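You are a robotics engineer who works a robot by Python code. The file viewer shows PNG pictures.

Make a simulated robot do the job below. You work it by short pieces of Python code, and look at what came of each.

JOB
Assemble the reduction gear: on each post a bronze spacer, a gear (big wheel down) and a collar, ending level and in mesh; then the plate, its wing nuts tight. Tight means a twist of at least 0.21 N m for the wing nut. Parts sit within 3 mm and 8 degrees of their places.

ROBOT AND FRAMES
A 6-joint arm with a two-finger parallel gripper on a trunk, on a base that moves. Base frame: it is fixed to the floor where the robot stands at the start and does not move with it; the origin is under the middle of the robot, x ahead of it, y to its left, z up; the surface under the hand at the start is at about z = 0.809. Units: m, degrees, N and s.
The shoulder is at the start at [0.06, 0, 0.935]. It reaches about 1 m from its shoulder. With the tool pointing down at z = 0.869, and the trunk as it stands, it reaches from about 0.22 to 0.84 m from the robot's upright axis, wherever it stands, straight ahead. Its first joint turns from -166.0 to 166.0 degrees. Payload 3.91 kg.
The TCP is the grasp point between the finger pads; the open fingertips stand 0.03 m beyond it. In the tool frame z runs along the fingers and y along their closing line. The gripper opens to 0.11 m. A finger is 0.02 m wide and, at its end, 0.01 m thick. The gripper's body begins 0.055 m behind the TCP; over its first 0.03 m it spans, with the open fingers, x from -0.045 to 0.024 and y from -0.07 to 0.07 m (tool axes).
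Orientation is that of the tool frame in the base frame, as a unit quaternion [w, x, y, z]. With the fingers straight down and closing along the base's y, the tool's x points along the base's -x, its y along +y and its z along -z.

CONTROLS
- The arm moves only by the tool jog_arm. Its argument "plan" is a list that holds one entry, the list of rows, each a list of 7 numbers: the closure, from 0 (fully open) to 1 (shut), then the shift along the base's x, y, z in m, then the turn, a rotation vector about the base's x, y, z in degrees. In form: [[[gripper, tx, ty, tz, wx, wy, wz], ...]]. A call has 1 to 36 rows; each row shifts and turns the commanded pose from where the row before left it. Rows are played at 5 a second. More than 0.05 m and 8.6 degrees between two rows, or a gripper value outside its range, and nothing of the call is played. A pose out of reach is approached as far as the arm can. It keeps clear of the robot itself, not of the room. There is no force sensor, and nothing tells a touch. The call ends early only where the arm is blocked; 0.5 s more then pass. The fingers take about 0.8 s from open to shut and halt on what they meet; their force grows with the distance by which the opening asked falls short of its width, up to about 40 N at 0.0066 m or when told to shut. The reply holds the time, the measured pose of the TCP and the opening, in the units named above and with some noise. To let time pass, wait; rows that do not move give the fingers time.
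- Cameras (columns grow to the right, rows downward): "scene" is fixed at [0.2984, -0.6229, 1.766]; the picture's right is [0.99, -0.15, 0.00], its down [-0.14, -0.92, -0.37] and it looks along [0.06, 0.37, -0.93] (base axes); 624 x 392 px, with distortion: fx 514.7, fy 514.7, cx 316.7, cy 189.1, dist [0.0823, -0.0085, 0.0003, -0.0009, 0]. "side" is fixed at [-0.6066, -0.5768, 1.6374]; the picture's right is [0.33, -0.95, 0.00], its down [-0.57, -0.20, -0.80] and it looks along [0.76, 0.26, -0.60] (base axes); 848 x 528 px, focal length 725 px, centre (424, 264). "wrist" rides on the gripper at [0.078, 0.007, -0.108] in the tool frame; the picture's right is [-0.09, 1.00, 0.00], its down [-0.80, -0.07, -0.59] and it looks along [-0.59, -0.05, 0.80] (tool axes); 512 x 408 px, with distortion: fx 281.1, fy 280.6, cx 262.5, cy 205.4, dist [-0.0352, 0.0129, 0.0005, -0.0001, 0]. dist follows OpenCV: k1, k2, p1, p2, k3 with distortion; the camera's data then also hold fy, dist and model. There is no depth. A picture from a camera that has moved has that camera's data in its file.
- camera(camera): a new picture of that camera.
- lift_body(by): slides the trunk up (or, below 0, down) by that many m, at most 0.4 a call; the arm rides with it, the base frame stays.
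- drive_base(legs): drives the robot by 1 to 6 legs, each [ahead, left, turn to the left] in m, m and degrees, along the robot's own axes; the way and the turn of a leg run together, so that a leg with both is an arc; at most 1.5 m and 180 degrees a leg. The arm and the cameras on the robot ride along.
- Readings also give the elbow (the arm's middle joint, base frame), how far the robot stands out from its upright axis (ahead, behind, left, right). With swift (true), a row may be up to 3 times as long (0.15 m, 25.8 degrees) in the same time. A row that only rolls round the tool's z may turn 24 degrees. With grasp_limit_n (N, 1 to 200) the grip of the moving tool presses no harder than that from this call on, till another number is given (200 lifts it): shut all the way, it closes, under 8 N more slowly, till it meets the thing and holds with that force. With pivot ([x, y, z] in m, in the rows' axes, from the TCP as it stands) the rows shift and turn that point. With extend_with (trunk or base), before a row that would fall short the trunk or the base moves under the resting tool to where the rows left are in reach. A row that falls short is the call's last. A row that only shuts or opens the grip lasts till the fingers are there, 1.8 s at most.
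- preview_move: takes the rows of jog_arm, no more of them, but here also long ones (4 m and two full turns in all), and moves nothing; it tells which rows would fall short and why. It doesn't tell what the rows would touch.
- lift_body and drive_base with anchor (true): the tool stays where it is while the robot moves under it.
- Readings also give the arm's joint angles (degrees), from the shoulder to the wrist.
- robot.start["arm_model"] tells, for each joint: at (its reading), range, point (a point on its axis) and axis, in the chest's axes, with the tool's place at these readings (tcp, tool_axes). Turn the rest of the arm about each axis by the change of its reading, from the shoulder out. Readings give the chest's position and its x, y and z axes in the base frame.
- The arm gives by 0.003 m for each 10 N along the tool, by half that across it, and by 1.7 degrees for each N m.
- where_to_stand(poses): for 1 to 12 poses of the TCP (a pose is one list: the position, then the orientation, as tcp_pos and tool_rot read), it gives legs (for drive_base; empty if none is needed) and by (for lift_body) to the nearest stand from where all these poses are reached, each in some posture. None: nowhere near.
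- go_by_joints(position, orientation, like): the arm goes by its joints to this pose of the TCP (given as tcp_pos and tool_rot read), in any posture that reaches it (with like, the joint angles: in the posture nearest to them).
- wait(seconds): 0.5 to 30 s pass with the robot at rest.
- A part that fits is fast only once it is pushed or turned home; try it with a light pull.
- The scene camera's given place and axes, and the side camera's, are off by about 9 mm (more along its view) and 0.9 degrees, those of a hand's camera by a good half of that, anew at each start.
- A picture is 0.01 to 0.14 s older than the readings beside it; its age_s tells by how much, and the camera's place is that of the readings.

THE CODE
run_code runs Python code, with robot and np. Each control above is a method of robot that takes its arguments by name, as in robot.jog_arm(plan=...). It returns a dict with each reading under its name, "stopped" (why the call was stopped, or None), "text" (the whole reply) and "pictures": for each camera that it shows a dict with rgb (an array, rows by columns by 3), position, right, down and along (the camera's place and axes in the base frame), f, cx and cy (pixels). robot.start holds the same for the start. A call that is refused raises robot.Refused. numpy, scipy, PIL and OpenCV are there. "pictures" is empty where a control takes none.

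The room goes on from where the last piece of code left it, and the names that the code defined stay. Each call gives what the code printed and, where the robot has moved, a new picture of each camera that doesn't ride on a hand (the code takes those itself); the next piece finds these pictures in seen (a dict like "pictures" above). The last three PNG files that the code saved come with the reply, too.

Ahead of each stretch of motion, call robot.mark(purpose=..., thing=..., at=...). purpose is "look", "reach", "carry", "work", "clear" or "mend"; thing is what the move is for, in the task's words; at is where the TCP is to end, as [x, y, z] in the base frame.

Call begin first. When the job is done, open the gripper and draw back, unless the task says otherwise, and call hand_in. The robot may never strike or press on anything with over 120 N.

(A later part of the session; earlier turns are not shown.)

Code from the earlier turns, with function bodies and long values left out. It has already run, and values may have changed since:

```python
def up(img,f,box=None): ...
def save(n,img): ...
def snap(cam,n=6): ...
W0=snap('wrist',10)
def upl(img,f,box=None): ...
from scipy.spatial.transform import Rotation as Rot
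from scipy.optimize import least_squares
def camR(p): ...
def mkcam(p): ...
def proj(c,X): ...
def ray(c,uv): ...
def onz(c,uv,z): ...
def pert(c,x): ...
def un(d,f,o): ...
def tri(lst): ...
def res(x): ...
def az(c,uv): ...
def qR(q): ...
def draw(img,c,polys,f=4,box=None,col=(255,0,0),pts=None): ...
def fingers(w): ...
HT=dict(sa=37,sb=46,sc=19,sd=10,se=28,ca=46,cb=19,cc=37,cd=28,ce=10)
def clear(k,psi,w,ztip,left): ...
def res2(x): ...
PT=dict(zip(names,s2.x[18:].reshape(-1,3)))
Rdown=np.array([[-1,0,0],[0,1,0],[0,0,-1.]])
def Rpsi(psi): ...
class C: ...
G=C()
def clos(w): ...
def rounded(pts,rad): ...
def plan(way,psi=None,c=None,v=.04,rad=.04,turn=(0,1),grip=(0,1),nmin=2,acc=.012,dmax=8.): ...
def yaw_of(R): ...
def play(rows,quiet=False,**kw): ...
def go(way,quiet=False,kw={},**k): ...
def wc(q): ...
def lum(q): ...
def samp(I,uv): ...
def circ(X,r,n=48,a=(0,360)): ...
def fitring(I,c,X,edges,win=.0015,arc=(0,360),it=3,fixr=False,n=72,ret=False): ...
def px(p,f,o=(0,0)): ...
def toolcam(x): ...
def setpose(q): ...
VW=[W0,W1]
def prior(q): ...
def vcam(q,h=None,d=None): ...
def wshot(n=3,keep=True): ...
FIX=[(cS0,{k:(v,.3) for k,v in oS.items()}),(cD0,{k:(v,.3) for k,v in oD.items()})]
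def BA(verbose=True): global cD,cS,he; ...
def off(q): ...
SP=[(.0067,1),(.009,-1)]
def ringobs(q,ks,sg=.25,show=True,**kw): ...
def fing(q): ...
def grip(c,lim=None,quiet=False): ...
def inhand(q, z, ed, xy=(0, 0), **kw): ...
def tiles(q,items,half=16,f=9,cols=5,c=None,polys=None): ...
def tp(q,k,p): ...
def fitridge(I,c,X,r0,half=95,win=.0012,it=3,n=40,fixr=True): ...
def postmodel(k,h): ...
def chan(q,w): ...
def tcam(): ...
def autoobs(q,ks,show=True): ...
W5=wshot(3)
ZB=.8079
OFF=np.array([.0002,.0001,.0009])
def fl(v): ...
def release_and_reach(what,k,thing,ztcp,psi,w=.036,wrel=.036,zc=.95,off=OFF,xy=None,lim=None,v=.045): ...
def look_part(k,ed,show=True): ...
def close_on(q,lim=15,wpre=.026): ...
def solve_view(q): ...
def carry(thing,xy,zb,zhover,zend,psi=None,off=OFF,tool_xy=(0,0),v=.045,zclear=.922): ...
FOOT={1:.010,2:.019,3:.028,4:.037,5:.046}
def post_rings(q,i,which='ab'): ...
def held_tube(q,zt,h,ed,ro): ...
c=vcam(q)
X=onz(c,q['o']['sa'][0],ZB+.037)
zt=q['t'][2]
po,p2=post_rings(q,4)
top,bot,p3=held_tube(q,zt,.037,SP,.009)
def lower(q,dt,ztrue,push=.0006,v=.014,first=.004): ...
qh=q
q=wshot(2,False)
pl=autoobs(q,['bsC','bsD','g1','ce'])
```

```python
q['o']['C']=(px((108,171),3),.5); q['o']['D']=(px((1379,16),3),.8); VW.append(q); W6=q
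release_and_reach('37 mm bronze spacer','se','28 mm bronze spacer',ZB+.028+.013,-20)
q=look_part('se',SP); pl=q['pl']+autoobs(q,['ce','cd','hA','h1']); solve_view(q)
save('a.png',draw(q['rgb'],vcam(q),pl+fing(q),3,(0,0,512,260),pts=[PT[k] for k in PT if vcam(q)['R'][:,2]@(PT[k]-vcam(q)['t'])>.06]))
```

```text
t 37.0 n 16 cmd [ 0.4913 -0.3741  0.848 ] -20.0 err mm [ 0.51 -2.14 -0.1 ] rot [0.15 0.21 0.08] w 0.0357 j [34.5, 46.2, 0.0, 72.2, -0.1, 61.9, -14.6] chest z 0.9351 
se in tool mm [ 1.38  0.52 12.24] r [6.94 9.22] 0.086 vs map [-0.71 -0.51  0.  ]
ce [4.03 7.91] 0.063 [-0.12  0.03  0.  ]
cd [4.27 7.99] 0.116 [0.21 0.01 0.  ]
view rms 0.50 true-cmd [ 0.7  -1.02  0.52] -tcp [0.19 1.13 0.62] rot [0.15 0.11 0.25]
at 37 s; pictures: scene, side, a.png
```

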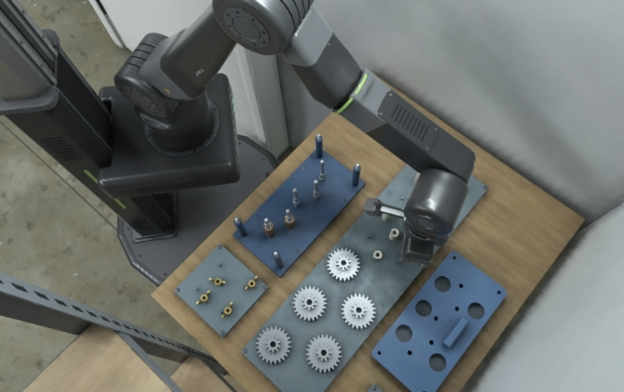

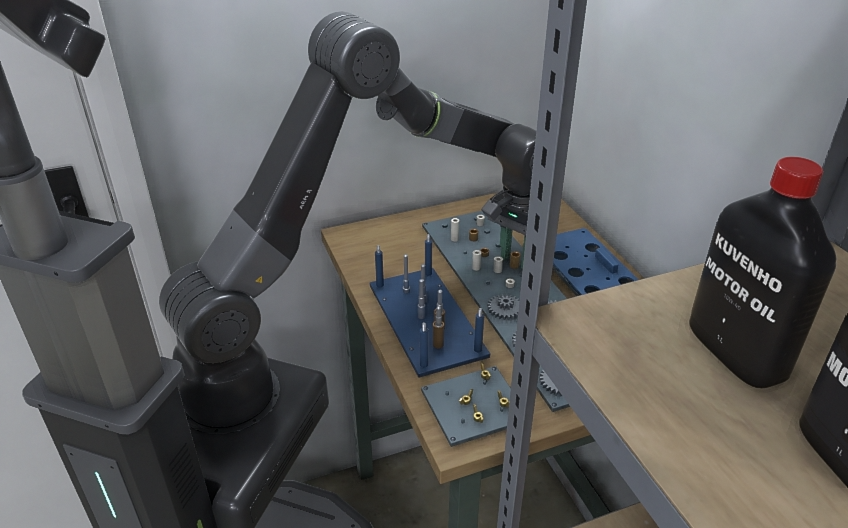

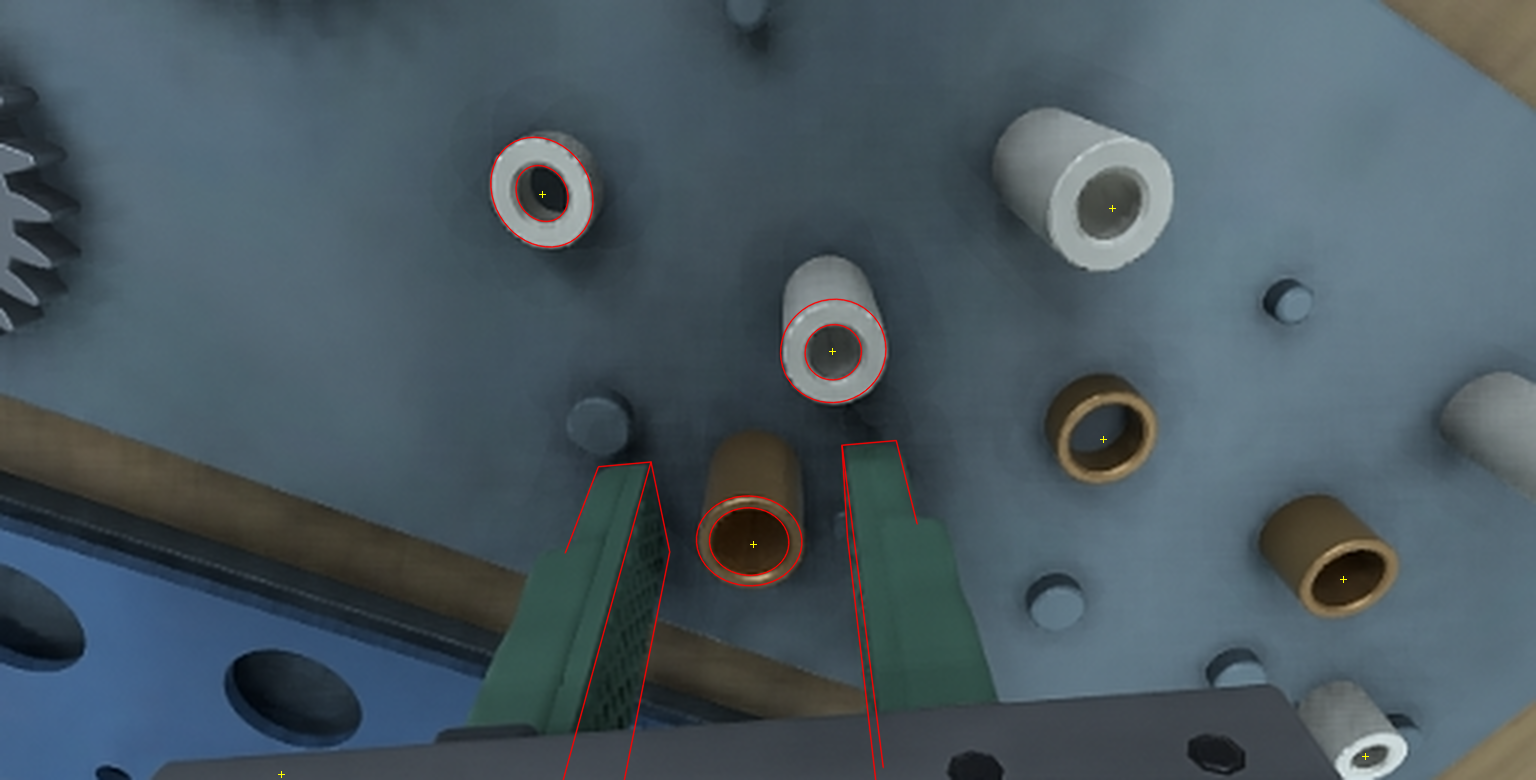

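```python
ringobs(q,['cc','sd','sc'],win=.002); ringobs(q,['cc','sd','sc'],show=False,win=.002)
for v in VW:
    for k in ['P4','P3']:
        if v is not W0: v['o'].pop(k,None)
BA()
print({k:round(PT[k][2],4) for k in ['bsC','ts1','g1','A','P1','sb','sa','se','sc','sd','h1']})
ZB=np.mean([PT[k][2]-HT[k]/1e3 for k in HT]); print(ZB)
c=vcam(q); X=onz(c,q['o']['se'][0],PT['se'][2]); q['t']=c['Rt'].T@(X-c['pt']); print(q['t']); zt=c['pt'][2]-ZB-.028
close_on(q); assert .014<G.last['width']<.02
carry('28 mm bronze spacer to its post',PT['P3'][:2],zt+.028,.899,ZB+.028+zt,psi=40,off=np.array([.0002,-.0006,.0009]),tool_xy=(-.0005,0))
q=wshot(4); pl=autoobs(q,['bsC','bsD','bsA','bsB','g1','g3','ce']); solve_view(q)
po,p2=post_rings(q,3); top,bot,p3=held_tube(q,zt,.028,SP,.009)
save('a.png',draw(q['rgb'],vcam(q),pl+p2+p3,3,(0,0,512,260),pts=[PT[k] for k in ['C','D','P5','P4']]))
save('b.png',draw(q['rgb'],vcam(q),p2+p3,8,(190,60,320,210),pts=[PT[k] for k in ['C','D','P5','P4']]))
```

```text
cc [4.12 7.93] 0.086 [-0.42 -0.24  0.  ]
sd [6.99 8.92] 0.105 [-0.02  0.46  0.  ]
sc [6.86 9.08] 0.089 [0.23 0.91 0.  ]
cost 45.7 he [ 0.0066  0.0017 -0.005  -0.0084 -0.0007  0.0091] sd [0.0003 0.0003 0.0007 0.0018 0.0017 0.0014] cam [ 0.0786  0.0137 -0.1131] fp [0.0095 0.0006]
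 view rms 0.11 max 0.24 true-cmd [-0.23 -0.47  0.64] -tcp [-0.18  0.61 -1.06] -cam [-0.55  0.11 -0.4 ] rot-cmd [0.21 0.02 0.04]
 view rms 0.08 max 0.10 true-cmd [-0.51  0.06  1.89] -tcp [ 1.2  -0.27 -0.71] -cam [-0.12  0.68 -1.29] rot-cmd [-0.03 -0.18  0.06]
 view rms 0.04 max 0.09 true-cmd [ 1.04 -0.25  1.01] -tcp [-0.3   1.22  0.71] -cam [-1.94 -0.34 -0.09] rot-cmd [-0.   -0.11  0.07]
 view rms 0.09 max 0.21 true-cmd [ 0.19 -1.38  0.38] -tcp [ 1.04  0.42 -0.56] -cam [-1.3  -0.14 -0.02] rot-cmd [-0.01 -0.03  0.12]
 view rms 0.07 max 0.13 true-cmd [ 0.41 -1.07  1.23] -tcp [0.03 0.11 0.39] -cam [-0.13  1.41 -1.2 ] rot-cmd [ 0.14  0.13 -0.14]
 view rms 0.05 max 0.08 true-cmd [ 0.74 -1.38 -0.01] -tcp [0.23 0.76 0.09] -cam [-0.65  0.69 -0.33] rot-cmd [ 0.12  0.15 -0.03]
{'bsC': np.float64(0.8086), 'ts1': np.float64(0.8077), 'g1': np.float64(0.8255), 'A': np.float64(0.8965), 'P1': np.float64(0.8892), 'sb': np.float64(0.8535), 'sa': np.float64(0.8445), 'se': np.float64(0.8356), 'sc': np.float64(0.8265), 'sd': np.float64(0.8171), 'h1': np.float64(0.8222)}
0.8074276463981542
[0.0013 0.0005 0.0124]
t 39.0 n 2 cmd [ 0.4903 -0.3731  0.848 ] -20.0 err mm [ 0.34 -1.59 -0.4 ] rot [0.04 0.23 0.08] w 0.0177 j [34.4, 45.9, 0.0, 72.7, -0.1, 61.6, -14.5] chest z 0.9351 
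t 42.0 n 13 cmd [ 0.2908 -0.2558  0.9387] 40.0 err mm [ 0.12 -1.3   0.24] rot [ 0.28  0.23 -0.01] w 0.0177 j [37.2, 13.3, 0.0, 106.0, 0.2, 60.8, -77.3] chest z 0.9353 
bsC [4.13] 0.098 [-0.7   0.04  0.  ]
bsD [4.04] 0.094 [-0.92  0.18  0.  ]
bsA [4.21] 0.106 [-1.22  0.05  0.  ]
bsB [4.15] 0.073 [-0.86  0.1   0.  ]
g1 [5.24] 0.04 [-0.69  0.19  0.  ]
ce [3.93 7.92] 0.092 [-0.94  0.4   0.  ]
view rms 0.11 true-cmd [ 0.85 -0.97  0.75] -tcp [0.73 0.33 0.51] rot [ 0.26  0.05 -0.13]
 post 3 a [ 0.2914 -0.2562  0.8348] rms 0.08 ok 1.00 vs map [-0.   -0.13] tool [  0.08   0.18 104.59]
 post 3 b [ 0.2919 -0.2559  0.8525] rms 0.04 ok 1.00 vs map [0.53 0.23] tool [-0.6   0.18 86.89]
 held top [-0.18  0.09 12.56] [6.9  9.13] bottom [-0.41 -0.19 40.06] 0.05
at 42 s; pictures: scene, side, a.png, b.png
```

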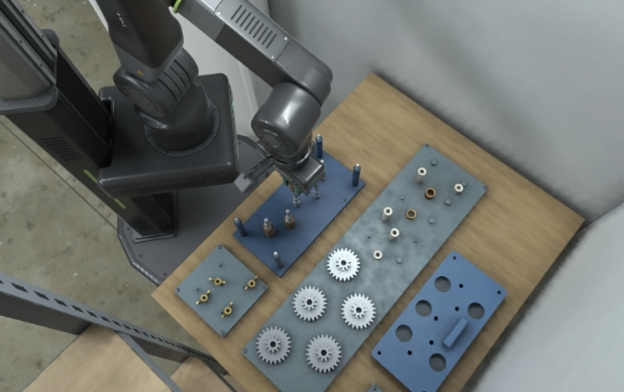

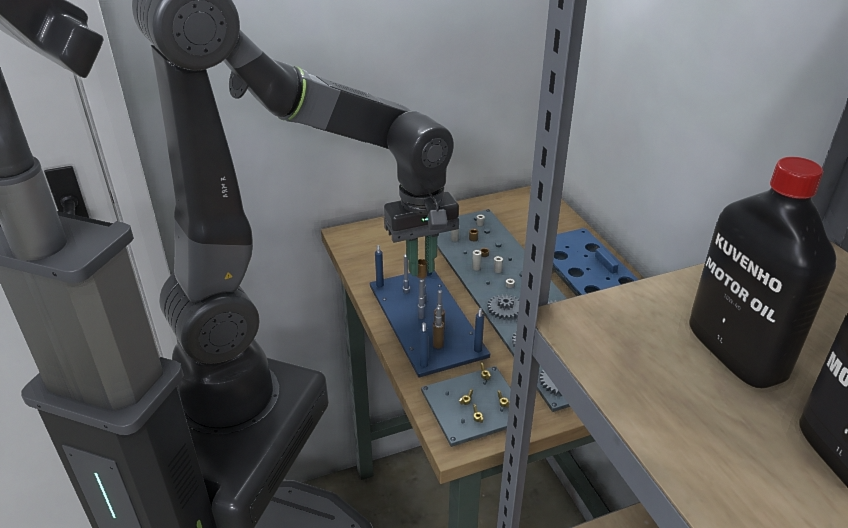

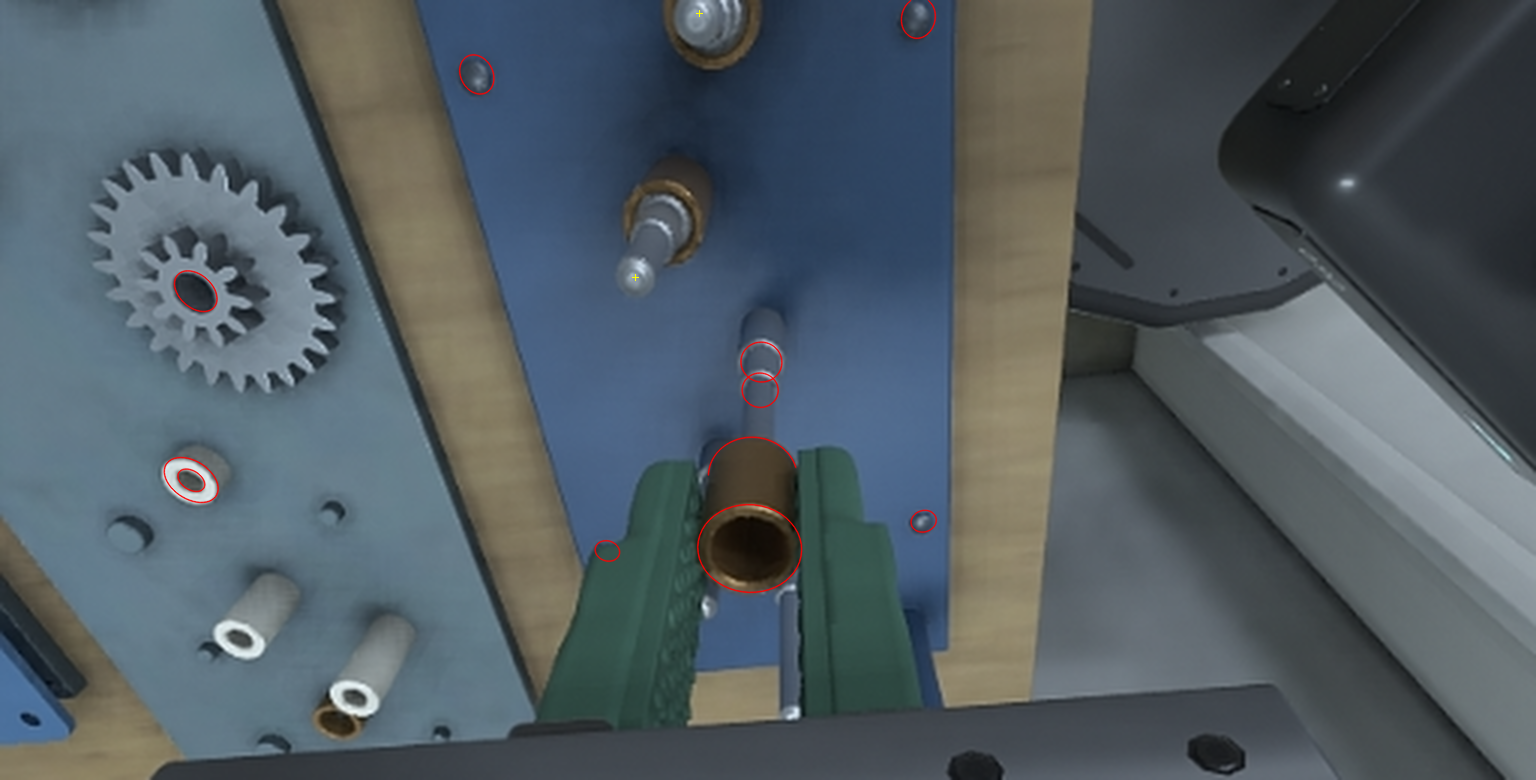

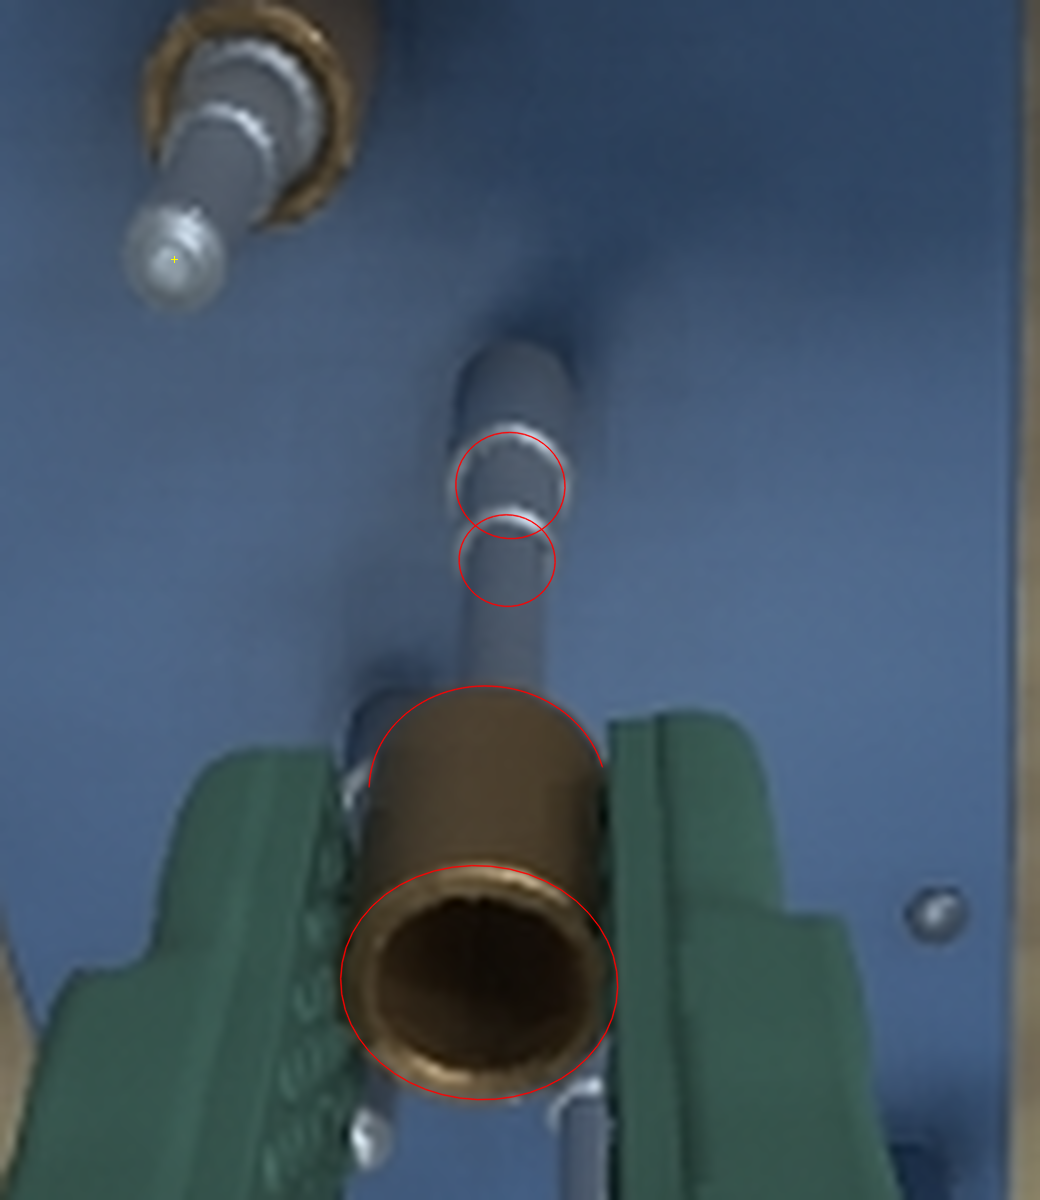

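```python
q['o'].pop('bsB'); q['o']['P4']=(px((173,262),8,(190,60)),.4); q['o']['P5']=(px((696,18),3),.5); ringobs(q,['cd','cc'],show=False)
qh['o']['P5']=(px((690,220),9,(200,60)),.4); W6['o']['P5']=(px((857,467),3),.6); W5['o']['P5']=(px((739,692),3),.8)
ZA=.8080
def seated(zt,h,ks,ro=.009):
    q=wshot(2,False); b=inhand({'I':chan(q,[1,0,-1])},zt+h-.0005,[(ro,-1)],arc=(100,260),fixr=True); print('bottom in hand',np.round(b[0]*1e3,2))
    pl=autoobs(q,ks,False); solve_view(q); print('bottom above base mm',round((vcam(q)['pt'][2]-zt-h-ZA)*1e3,2))
    save('a.png',draw(q['rgb'],vcam(q),pl,3,(0,0,512,260))); return q
qh=q
lower(qh,np.mean(po,0)-bot,ZA+.028+zt)
q=seated(zt,.028,['bsC','bsD','bsA','g1','ce'])
```

```text
t 44.6 n 10 cmd [ 0.2904 -0.2556  0.8472] 40.0 err mm [ 0.38 -1.68  1.34] rot [ 0.08 -0.22 -0.01] w 0.0177 j [37.2, 23.6, 0.0, 112.8, 0.2, 43.4, -77.3] chest z 0.9353 
bottom in hand [-0.37  0.06 40.06]
view rms 0.03 true-cmd [ 0.89 -0.78  1.15] -tcp [ 0.51  0.9  -0.19] rot [ 0.04 -0.18 -0.14]
bottom above base mm -0.25
at 45 s; pictures: scene, side, a.png
```

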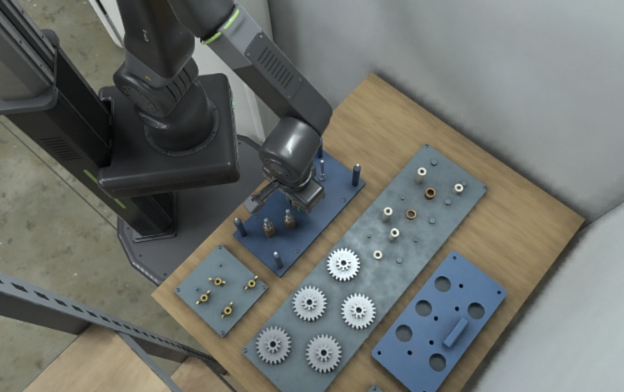

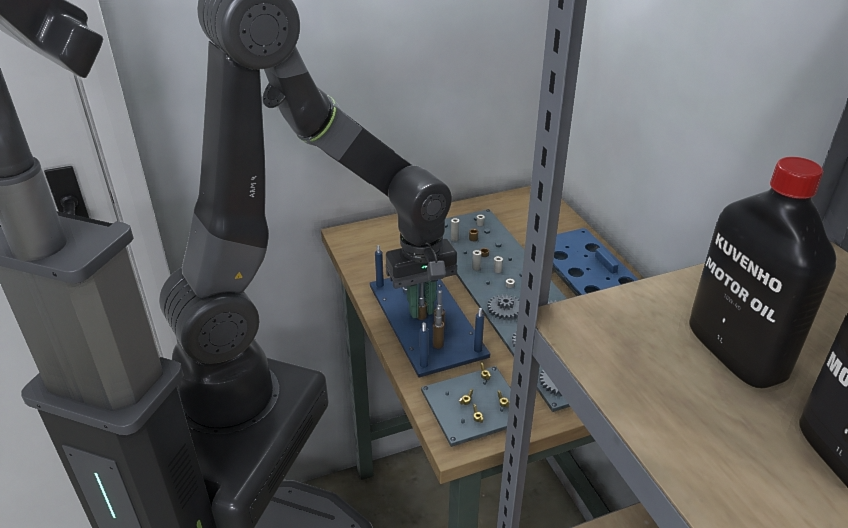

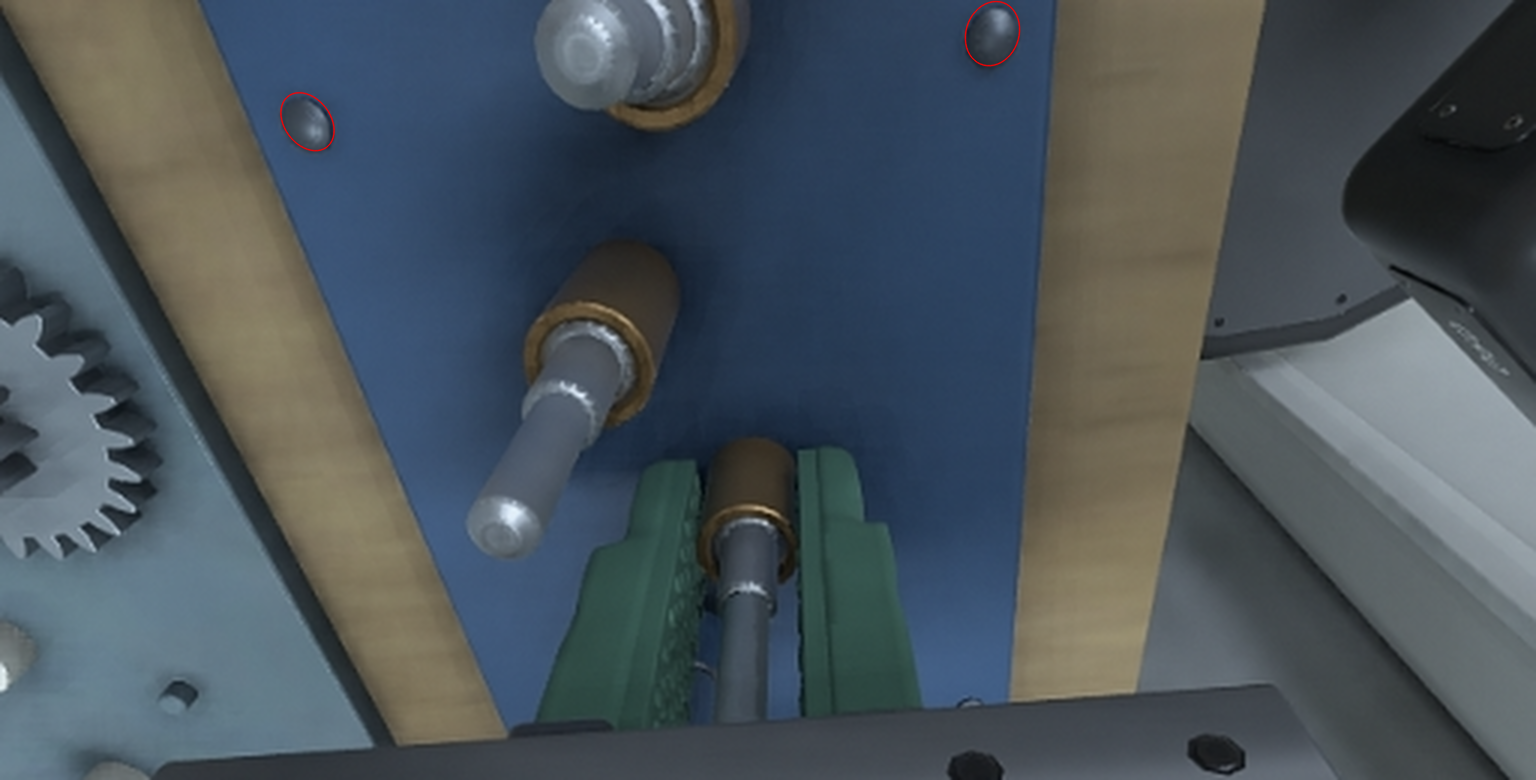

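```python
q['o']['P5']=(px((584,48),3),.8); q['o']['P4']=(px((507,531),3),.6); VW.append(q)
print([ (p,round(clear('sc',p,.036,6,['sc','sd','ca','cb','cc','cd','ce']),1)) for p in range(60,105,5)])
OFF=np.array([.0006,-.0007,.0007])
release_and_reach('28 mm bronze spacer','sc','19 mm bronze spacer',ZB+.036,82,off=OFF)
q=look_part('sc',SP); pl=q['pl']
save('a.png',draw(q['rgb'],vcam(q),pl+fing(q),3,(0,0,512,260),pts=[PT[k] for k in PT if vcam(q)['R'][:,2]@(PT[k]-vcam(q)['t'])>.06]))
```

```text
[(60, np.float64(4.1)), (65, np.float64(6.6)), (70, np.float64(8.9)), (75, np.float64(10.9)), (80, np.float64(12.8)), (85, np.float64(14.4)), (90, np.float64(15.7)), (95, np.float64(16.8)), (100, np.float64(17.6))]
t 49.1 n 15 cmd [ 0.5528 -0.2745  0.8427] 82.0 err mm [ 0.15 -1.4   0.27] rot [ 0.24 -0.1  -0.03] w 0.0355 j [22.5, 45.6, 0.0, 74.1, 0.2, 60.3, -104.6] chest z 0.9352 
sc in tool mm [ 0.54  1.19 16.57] r [6.98 9.17] 0.086 vs map [-1.11 -0.13  0.  ]
at 49 s; pictures: scene, side, a.png
```

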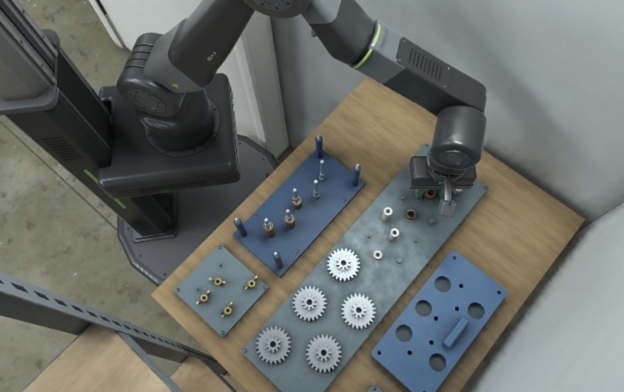

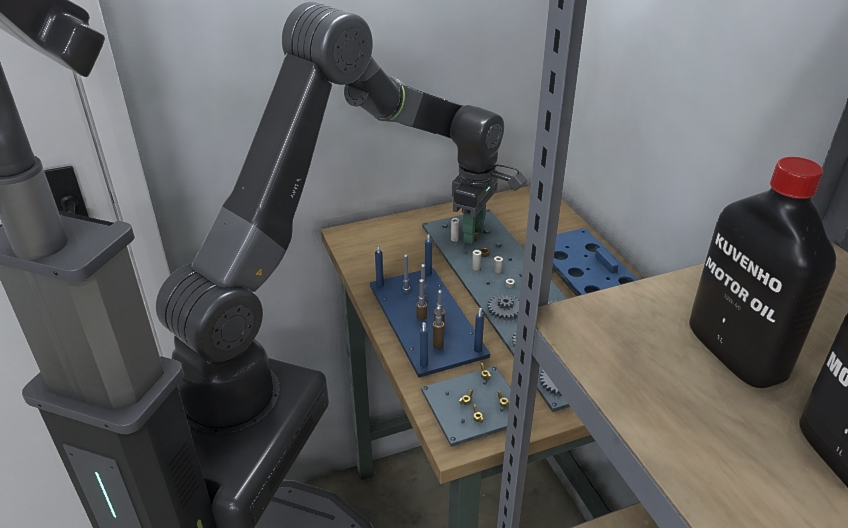

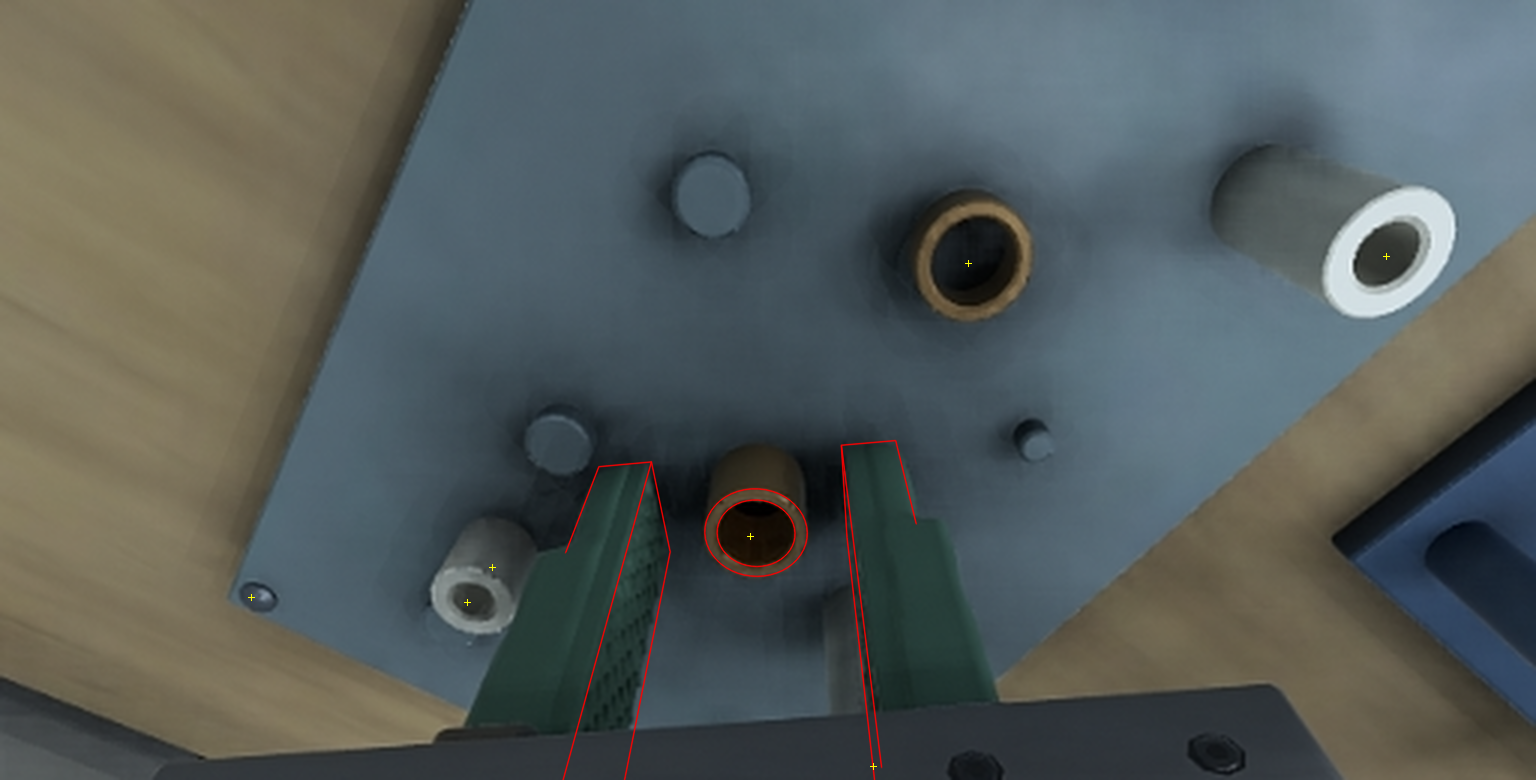

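```python
ringobs(q,['cc','sd','cb'],win=.002); q['o']['ts2']=(px((258,597),3),.4)
BA()
ZB=np.mean([PT[k][2]-HT[k]/1e3 for k in HT]); print(ZB,PT['A'],PT['P1'],PT['bsC'])
c=vcam(q); X=onz(c,q['o']['sc'][0],PT['sc'][2]); q['t']=c['Rt'].T@(X-c['pt']); print(q['t']); zt=c['pt'][2]-ZB-.019
close_on(q); assert .014<G.last['width']<.02
carry('19 mm bronze spacer to its post',PT['P2'][:2],zt+.019,.899,ZB+.019+zt,psi=40,off=OFF,tool_xy=(-.0005,0))
q=wshot(4); pl=autoobs(q,['bsA','bsB','g1','ce','cd','cc']); solve_view(q)
po,p2=post_rings(q,2); top,bot,p3=held_tube(q,zt,.019,SP,.009)
save('a.png',draw(q['rgb'],vcam(q),pl+p2+p3,3,(0,0,512,260),pts=[PT[k] for k in ['A','B','P3','P4']]))
save('b.png',draw(q['rgb'],vcam(q),p2+p3,8,(190,60,320,210),pts=[PT[k] for k in ['P3','P4']]))
```

```text
cc [3.98 7.92] 0.078 [-0.   -0.25  0.  ]
sd [6.89 8.95] 0.077 [-0.87 -0.03  0.  ]
cb [4.64 7.86] 0.162 [-1.    0.17  0.  ]
cost 58.7 he [ 0.0066  0.0018 -0.0052 -0.0083 -0.0007  0.0091] sd [0.0003 0.0003 0.0007 0.0015 0.0015 0.0013] cam [ 0.0787  0.0137 -0.1132] fp [0.0095 0.0007]
 view rms 0.20 max 0.59 true-cmd [-0.15 -1.43  0.31] -tcp [ 0.7   0.38 -0.63] -cam [-1.64 -0.18 -0.09] rot-cmd [-0.   -0.08  0.17]
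 view rms 0.45 max 1.47 true-cmd [ 0.24 -1.15  1.16] -tcp [-0.14  0.02  0.32] -cam [-0.3   1.33 -1.26] rot-cmd [ 0.18  0.11 -0.1 ]
 view rms 0.06 max 0.08 true-cmd [ 0.69 -1.41 -0.19] -tcp [ 0.18  0.74 -0.09] -cam [-0.69  0.66 -0.51] rot-cmd [ 0.13  0.17 -0.03]
 view rms 0.10 max 0.28 true-cmd [ 0.63 -0.82  0.58] -tcp [0.51 0.48 0.35] -cam [ 0.36  0.31 -1.47] rot-cmd [ 0.21  0.04 -0.1 ]
 view rms 0.42 max 0.76 true-cmd [ 0.84 -0.8   1.12] -tcp [ 0.46  0.88 -0.22] -cam [-0.2   0.53 -0.23] rot-cmd [ 0.02 -0.11 -0.16]
 view rms 0.10 max 0.22 true-cmd [ 1.4  -0.59  0.68] -tcp [1.25 0.81 0.41] -cam [-0.68 -0.47  0.03] rot-cmd [ 0.14  0.01 -0.15]
0.8074576377376846 [ 0.3503 -0.1542  0.8968] [ 0.3496 -0.2063  0.8894] [ 0.2786 -0.3495  0.8087]
[0.0004 0.0012 0.0168]
t 52.4 n 2 cmd [ 0.5516 -0.2748  0.8427] 82.0 err mm [ 1.76 -1.05  1.17] rot [ 0.24 -0.1  -0.03] w 0.0178 j [22.7, 45.5, 0.0, 74.3, 0.2, 60.1, -104.8] chest z 0.9352 
t 55.8 n 12 cmd [ 0.331  -0.2441  0.9343] 40.0 err mm [-0.49 -1.41  0.15] rot [ 0.04 -0.11  0.35] w 0.0178 j [31.8, 16.0, 0.0, 103.6, 0.1, 60.3, -72.2] chest z 0.9357 
bsA [4.2] 0.053 [-0.81 -0.18  0.  ]
bsB [4.] 0.09 [-0.58 -0.55  0.  ]
g1 [5.27] 0.039 [-0.74 -0.07  0.  ]
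ce [4.02 7.84] 0.136 [-1.05  0.02  0.  ]
cd [4.07 7.93] 0.142 [-0.96 -0.22  0.  ]
cc [4.06 7.98] 0.106 [-0.87 -0.26  0.  ]
view rms 0.14 true-cmd [ 0.43 -0.21  0.55] -tcp [0.93 1.2  0.41] rot [ 0.07 -0.1   0.15]
 post 2 a [ 0.3321 -0.2449  0.8259] rms 0.08 ok 1.00 vs map [ 0.15 -0.39] tool [  0.05  -0.86 108.95]
 post 2 b [ 0.3322 -0.2448  0.8436] rms 0.04 ok 1.00 vs map [ 0.23 -0.28] tool [-0.12 -0.83 91.25]
 held top [ 0.29  0.12 16.95] [7.56 8.53] bottom [-0.43 -0.27 35.45] 0.03
at 56 s; pictures: scene, side, a.png, b.png
```

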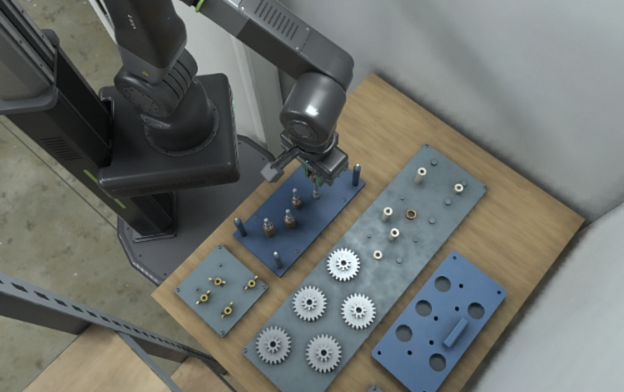

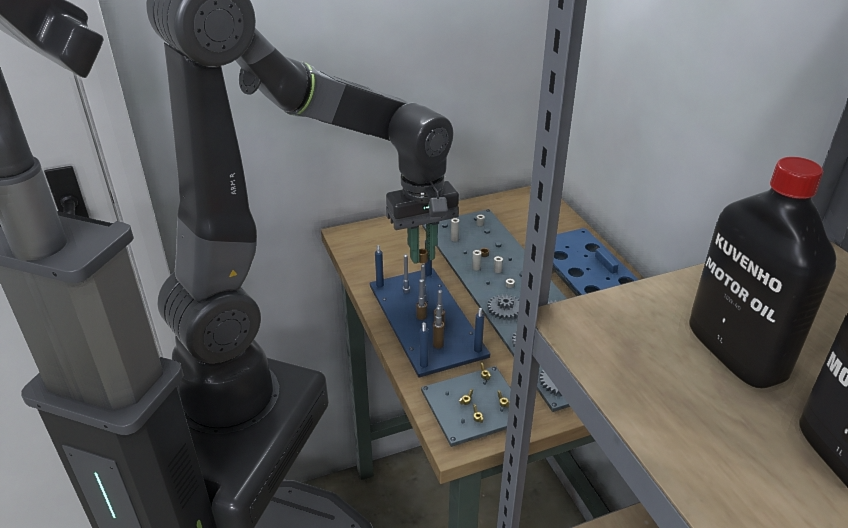

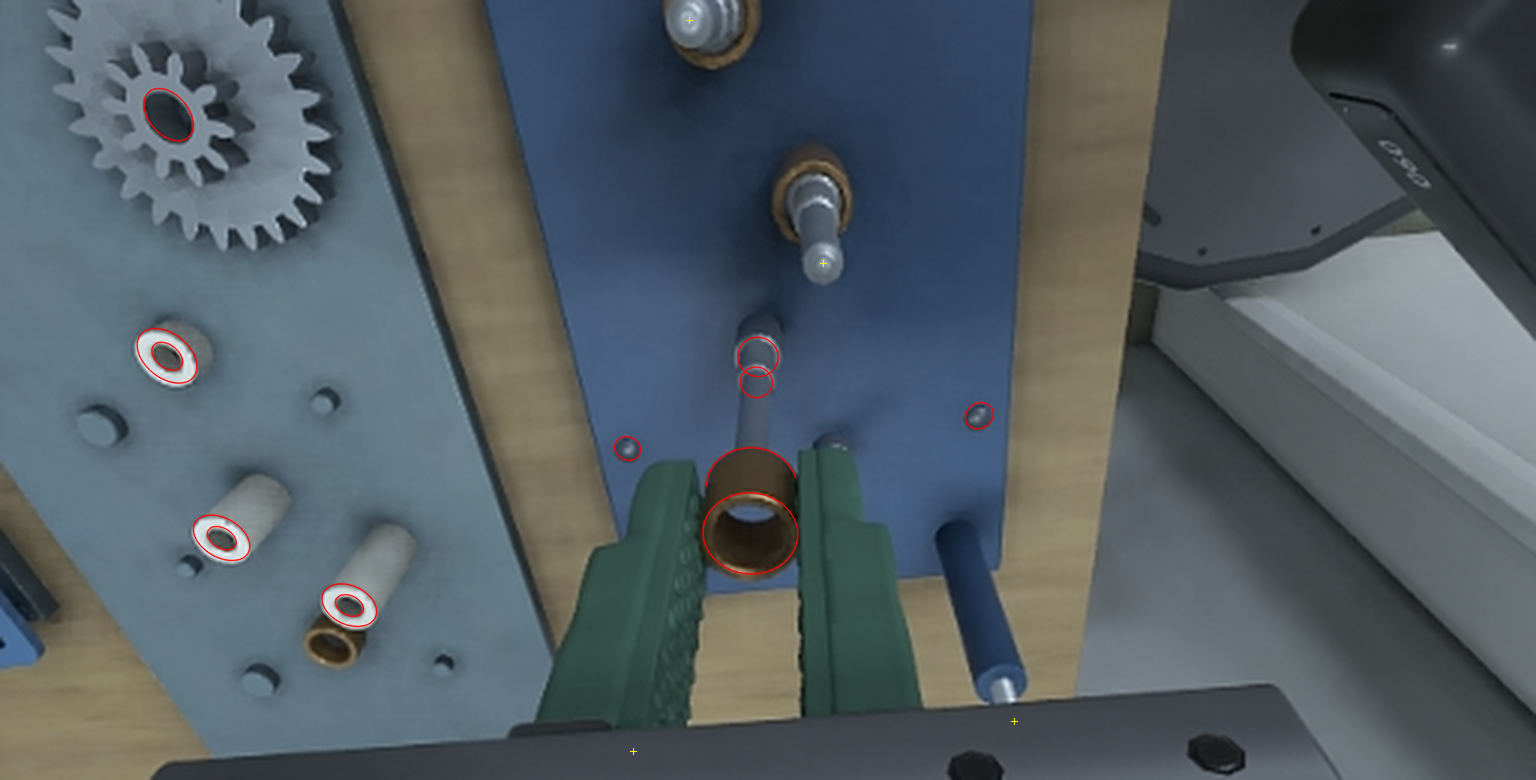

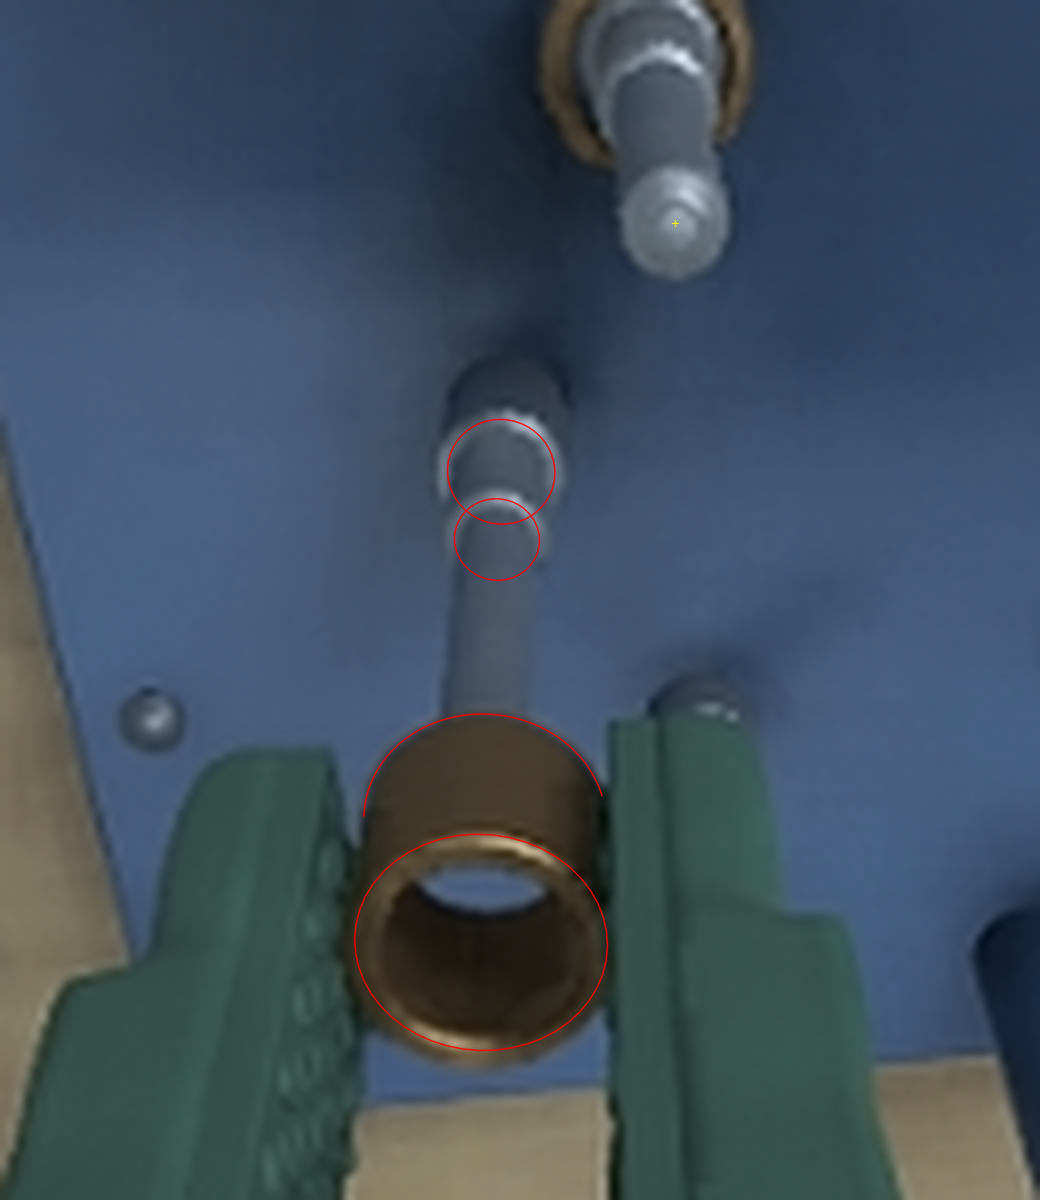

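```python
qh=q; q['o']['P3']=(px((676,224),8,(190,60)),.4); q['o']['P4']=(px((689,21),3),.5)
for o in (FIX[0][1],FIX[1][1],W0['o']):
    for k in list(o):
        if k[0]=='P' or k in 'ABCD': o[k]=(o[k][0],.6)
lower(qh,np.mean(po,0)-bot,ZA+.019+zt,push=.0003)
q=seated(zt,.019,['bsA','bsB','g1','ce','cd'])
```

```text
t 58.8 n 10 cmd [ 0.3311 -0.2448  0.8429] 40.0 err mm [ 1.34 -1.01  1.15] rot [0.28 0.23 0.13] w 0.0178 j [31.9, 26.5, 0.0, 109.4, 0.2, 44.5, -72.1] chest z 0.9357 
bottom in hand [-0.79 -0.19 35.45]
view rms 0.13 true-cmd [ 1.46 -0.44  0.7 ] -tcp [ 0.12  0.57 -0.45] rot [ 0.25  0.15 -0.17]
bottom above base mm -0.4
at 59 s; pictures: scene, side, a.png
```

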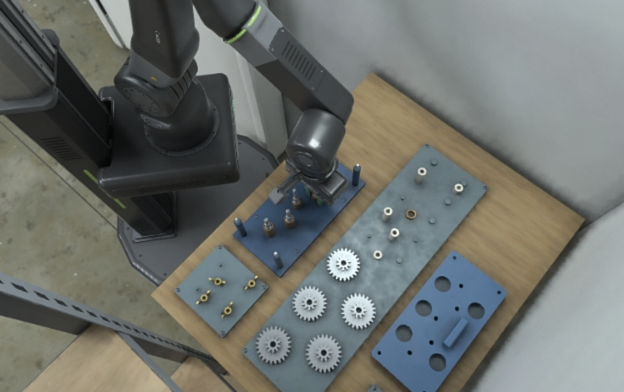

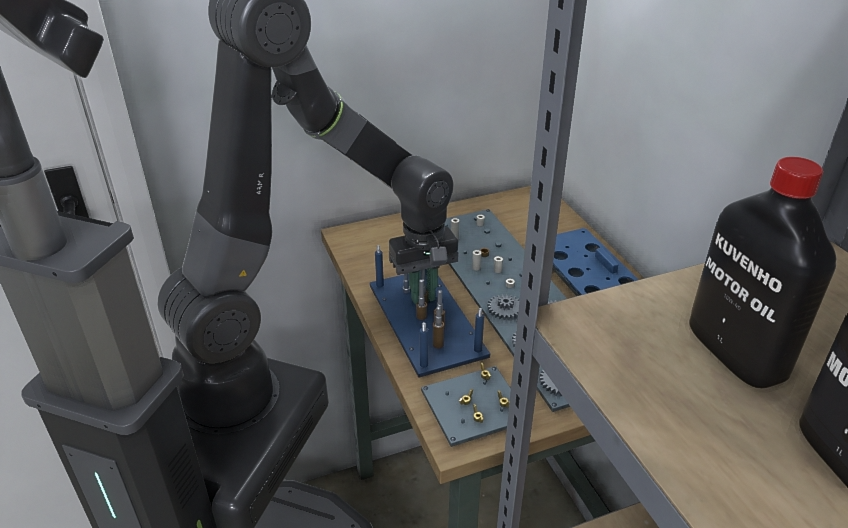

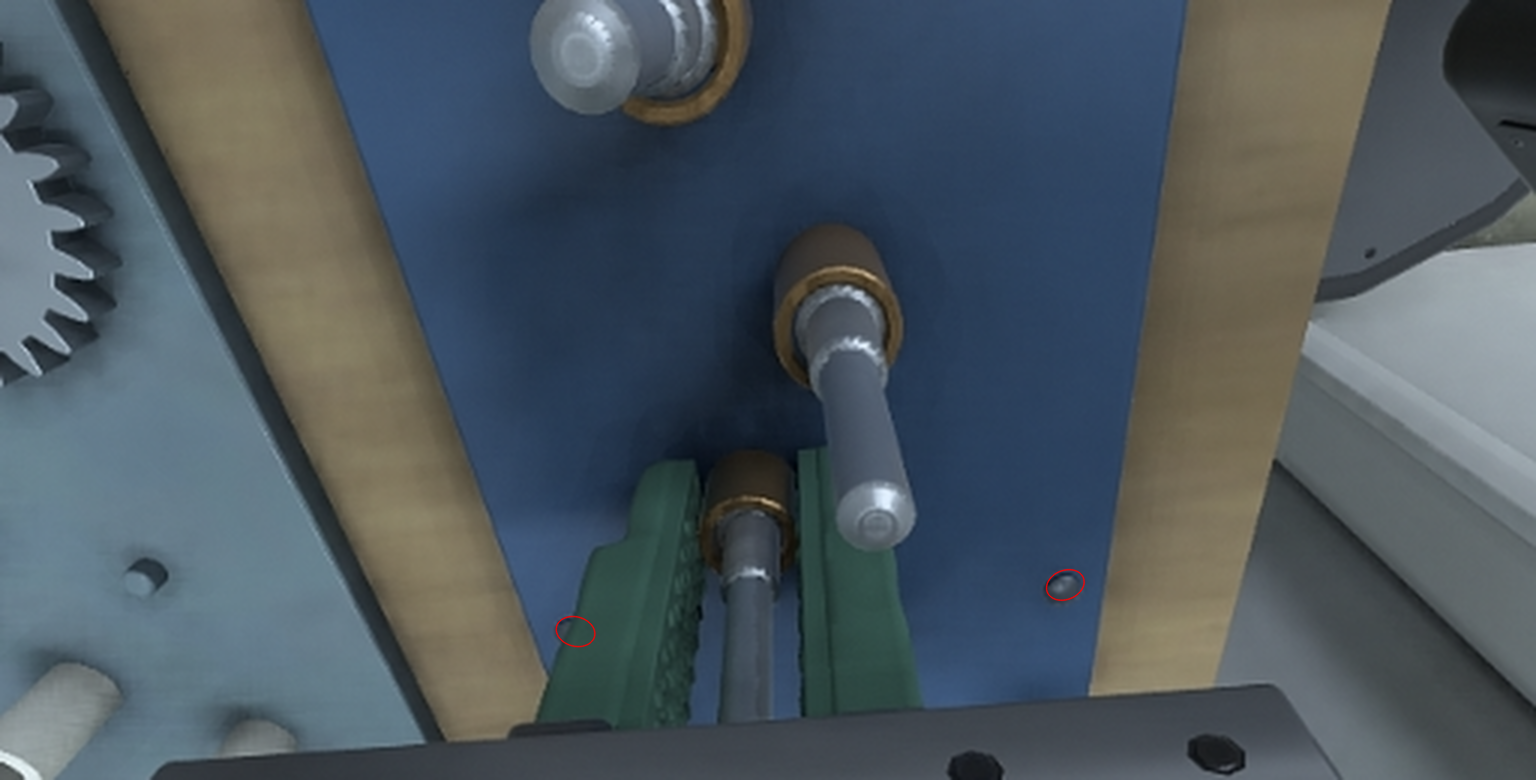

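```python
q['o'].pop('bsB'); q['o']['P4']=(px((579,48),3),.8); q['o']['P3']=(px((877,524),3),.6); VW.append(q)
OFF=np.array([.0008,-.0007,.0005])
release_and_reach('19 mm bronze spacer','sd','shortest bronze spacer',ZB+.033,-30,off=OFF,w=.034)
q=look_part('sd',SP); pl=q['pl']
save('a.png',draw(q['rgb'],vcam(q),pl+fing(q),3,(0,0,512,260),pts=[PT[k] for k in PT if vcam(q)['R'][:,2]@(PT[k]-vcam(q)['t'])>.06 and k[0]!='s']))
```

```text
t 64.2 n 19 cmd [ 0.5076 -0.3097  0.84  ] -30.0 err mm [ 1.16 -0.92 -0.06] rot [ 0.22 -0.06  0.2 ] w 0.035 j [28.0, 43.8, 0.0, 78.3, 0.3, 57.9, 1.7] chest z 0.9352 
sd in tool mm [-0.43 -0.48 23.14] r [6.88 9.23] 0.073 vs map [-0.02 -0.52  0.  ]
at 64 s; pictures: scene, side, a.png
```

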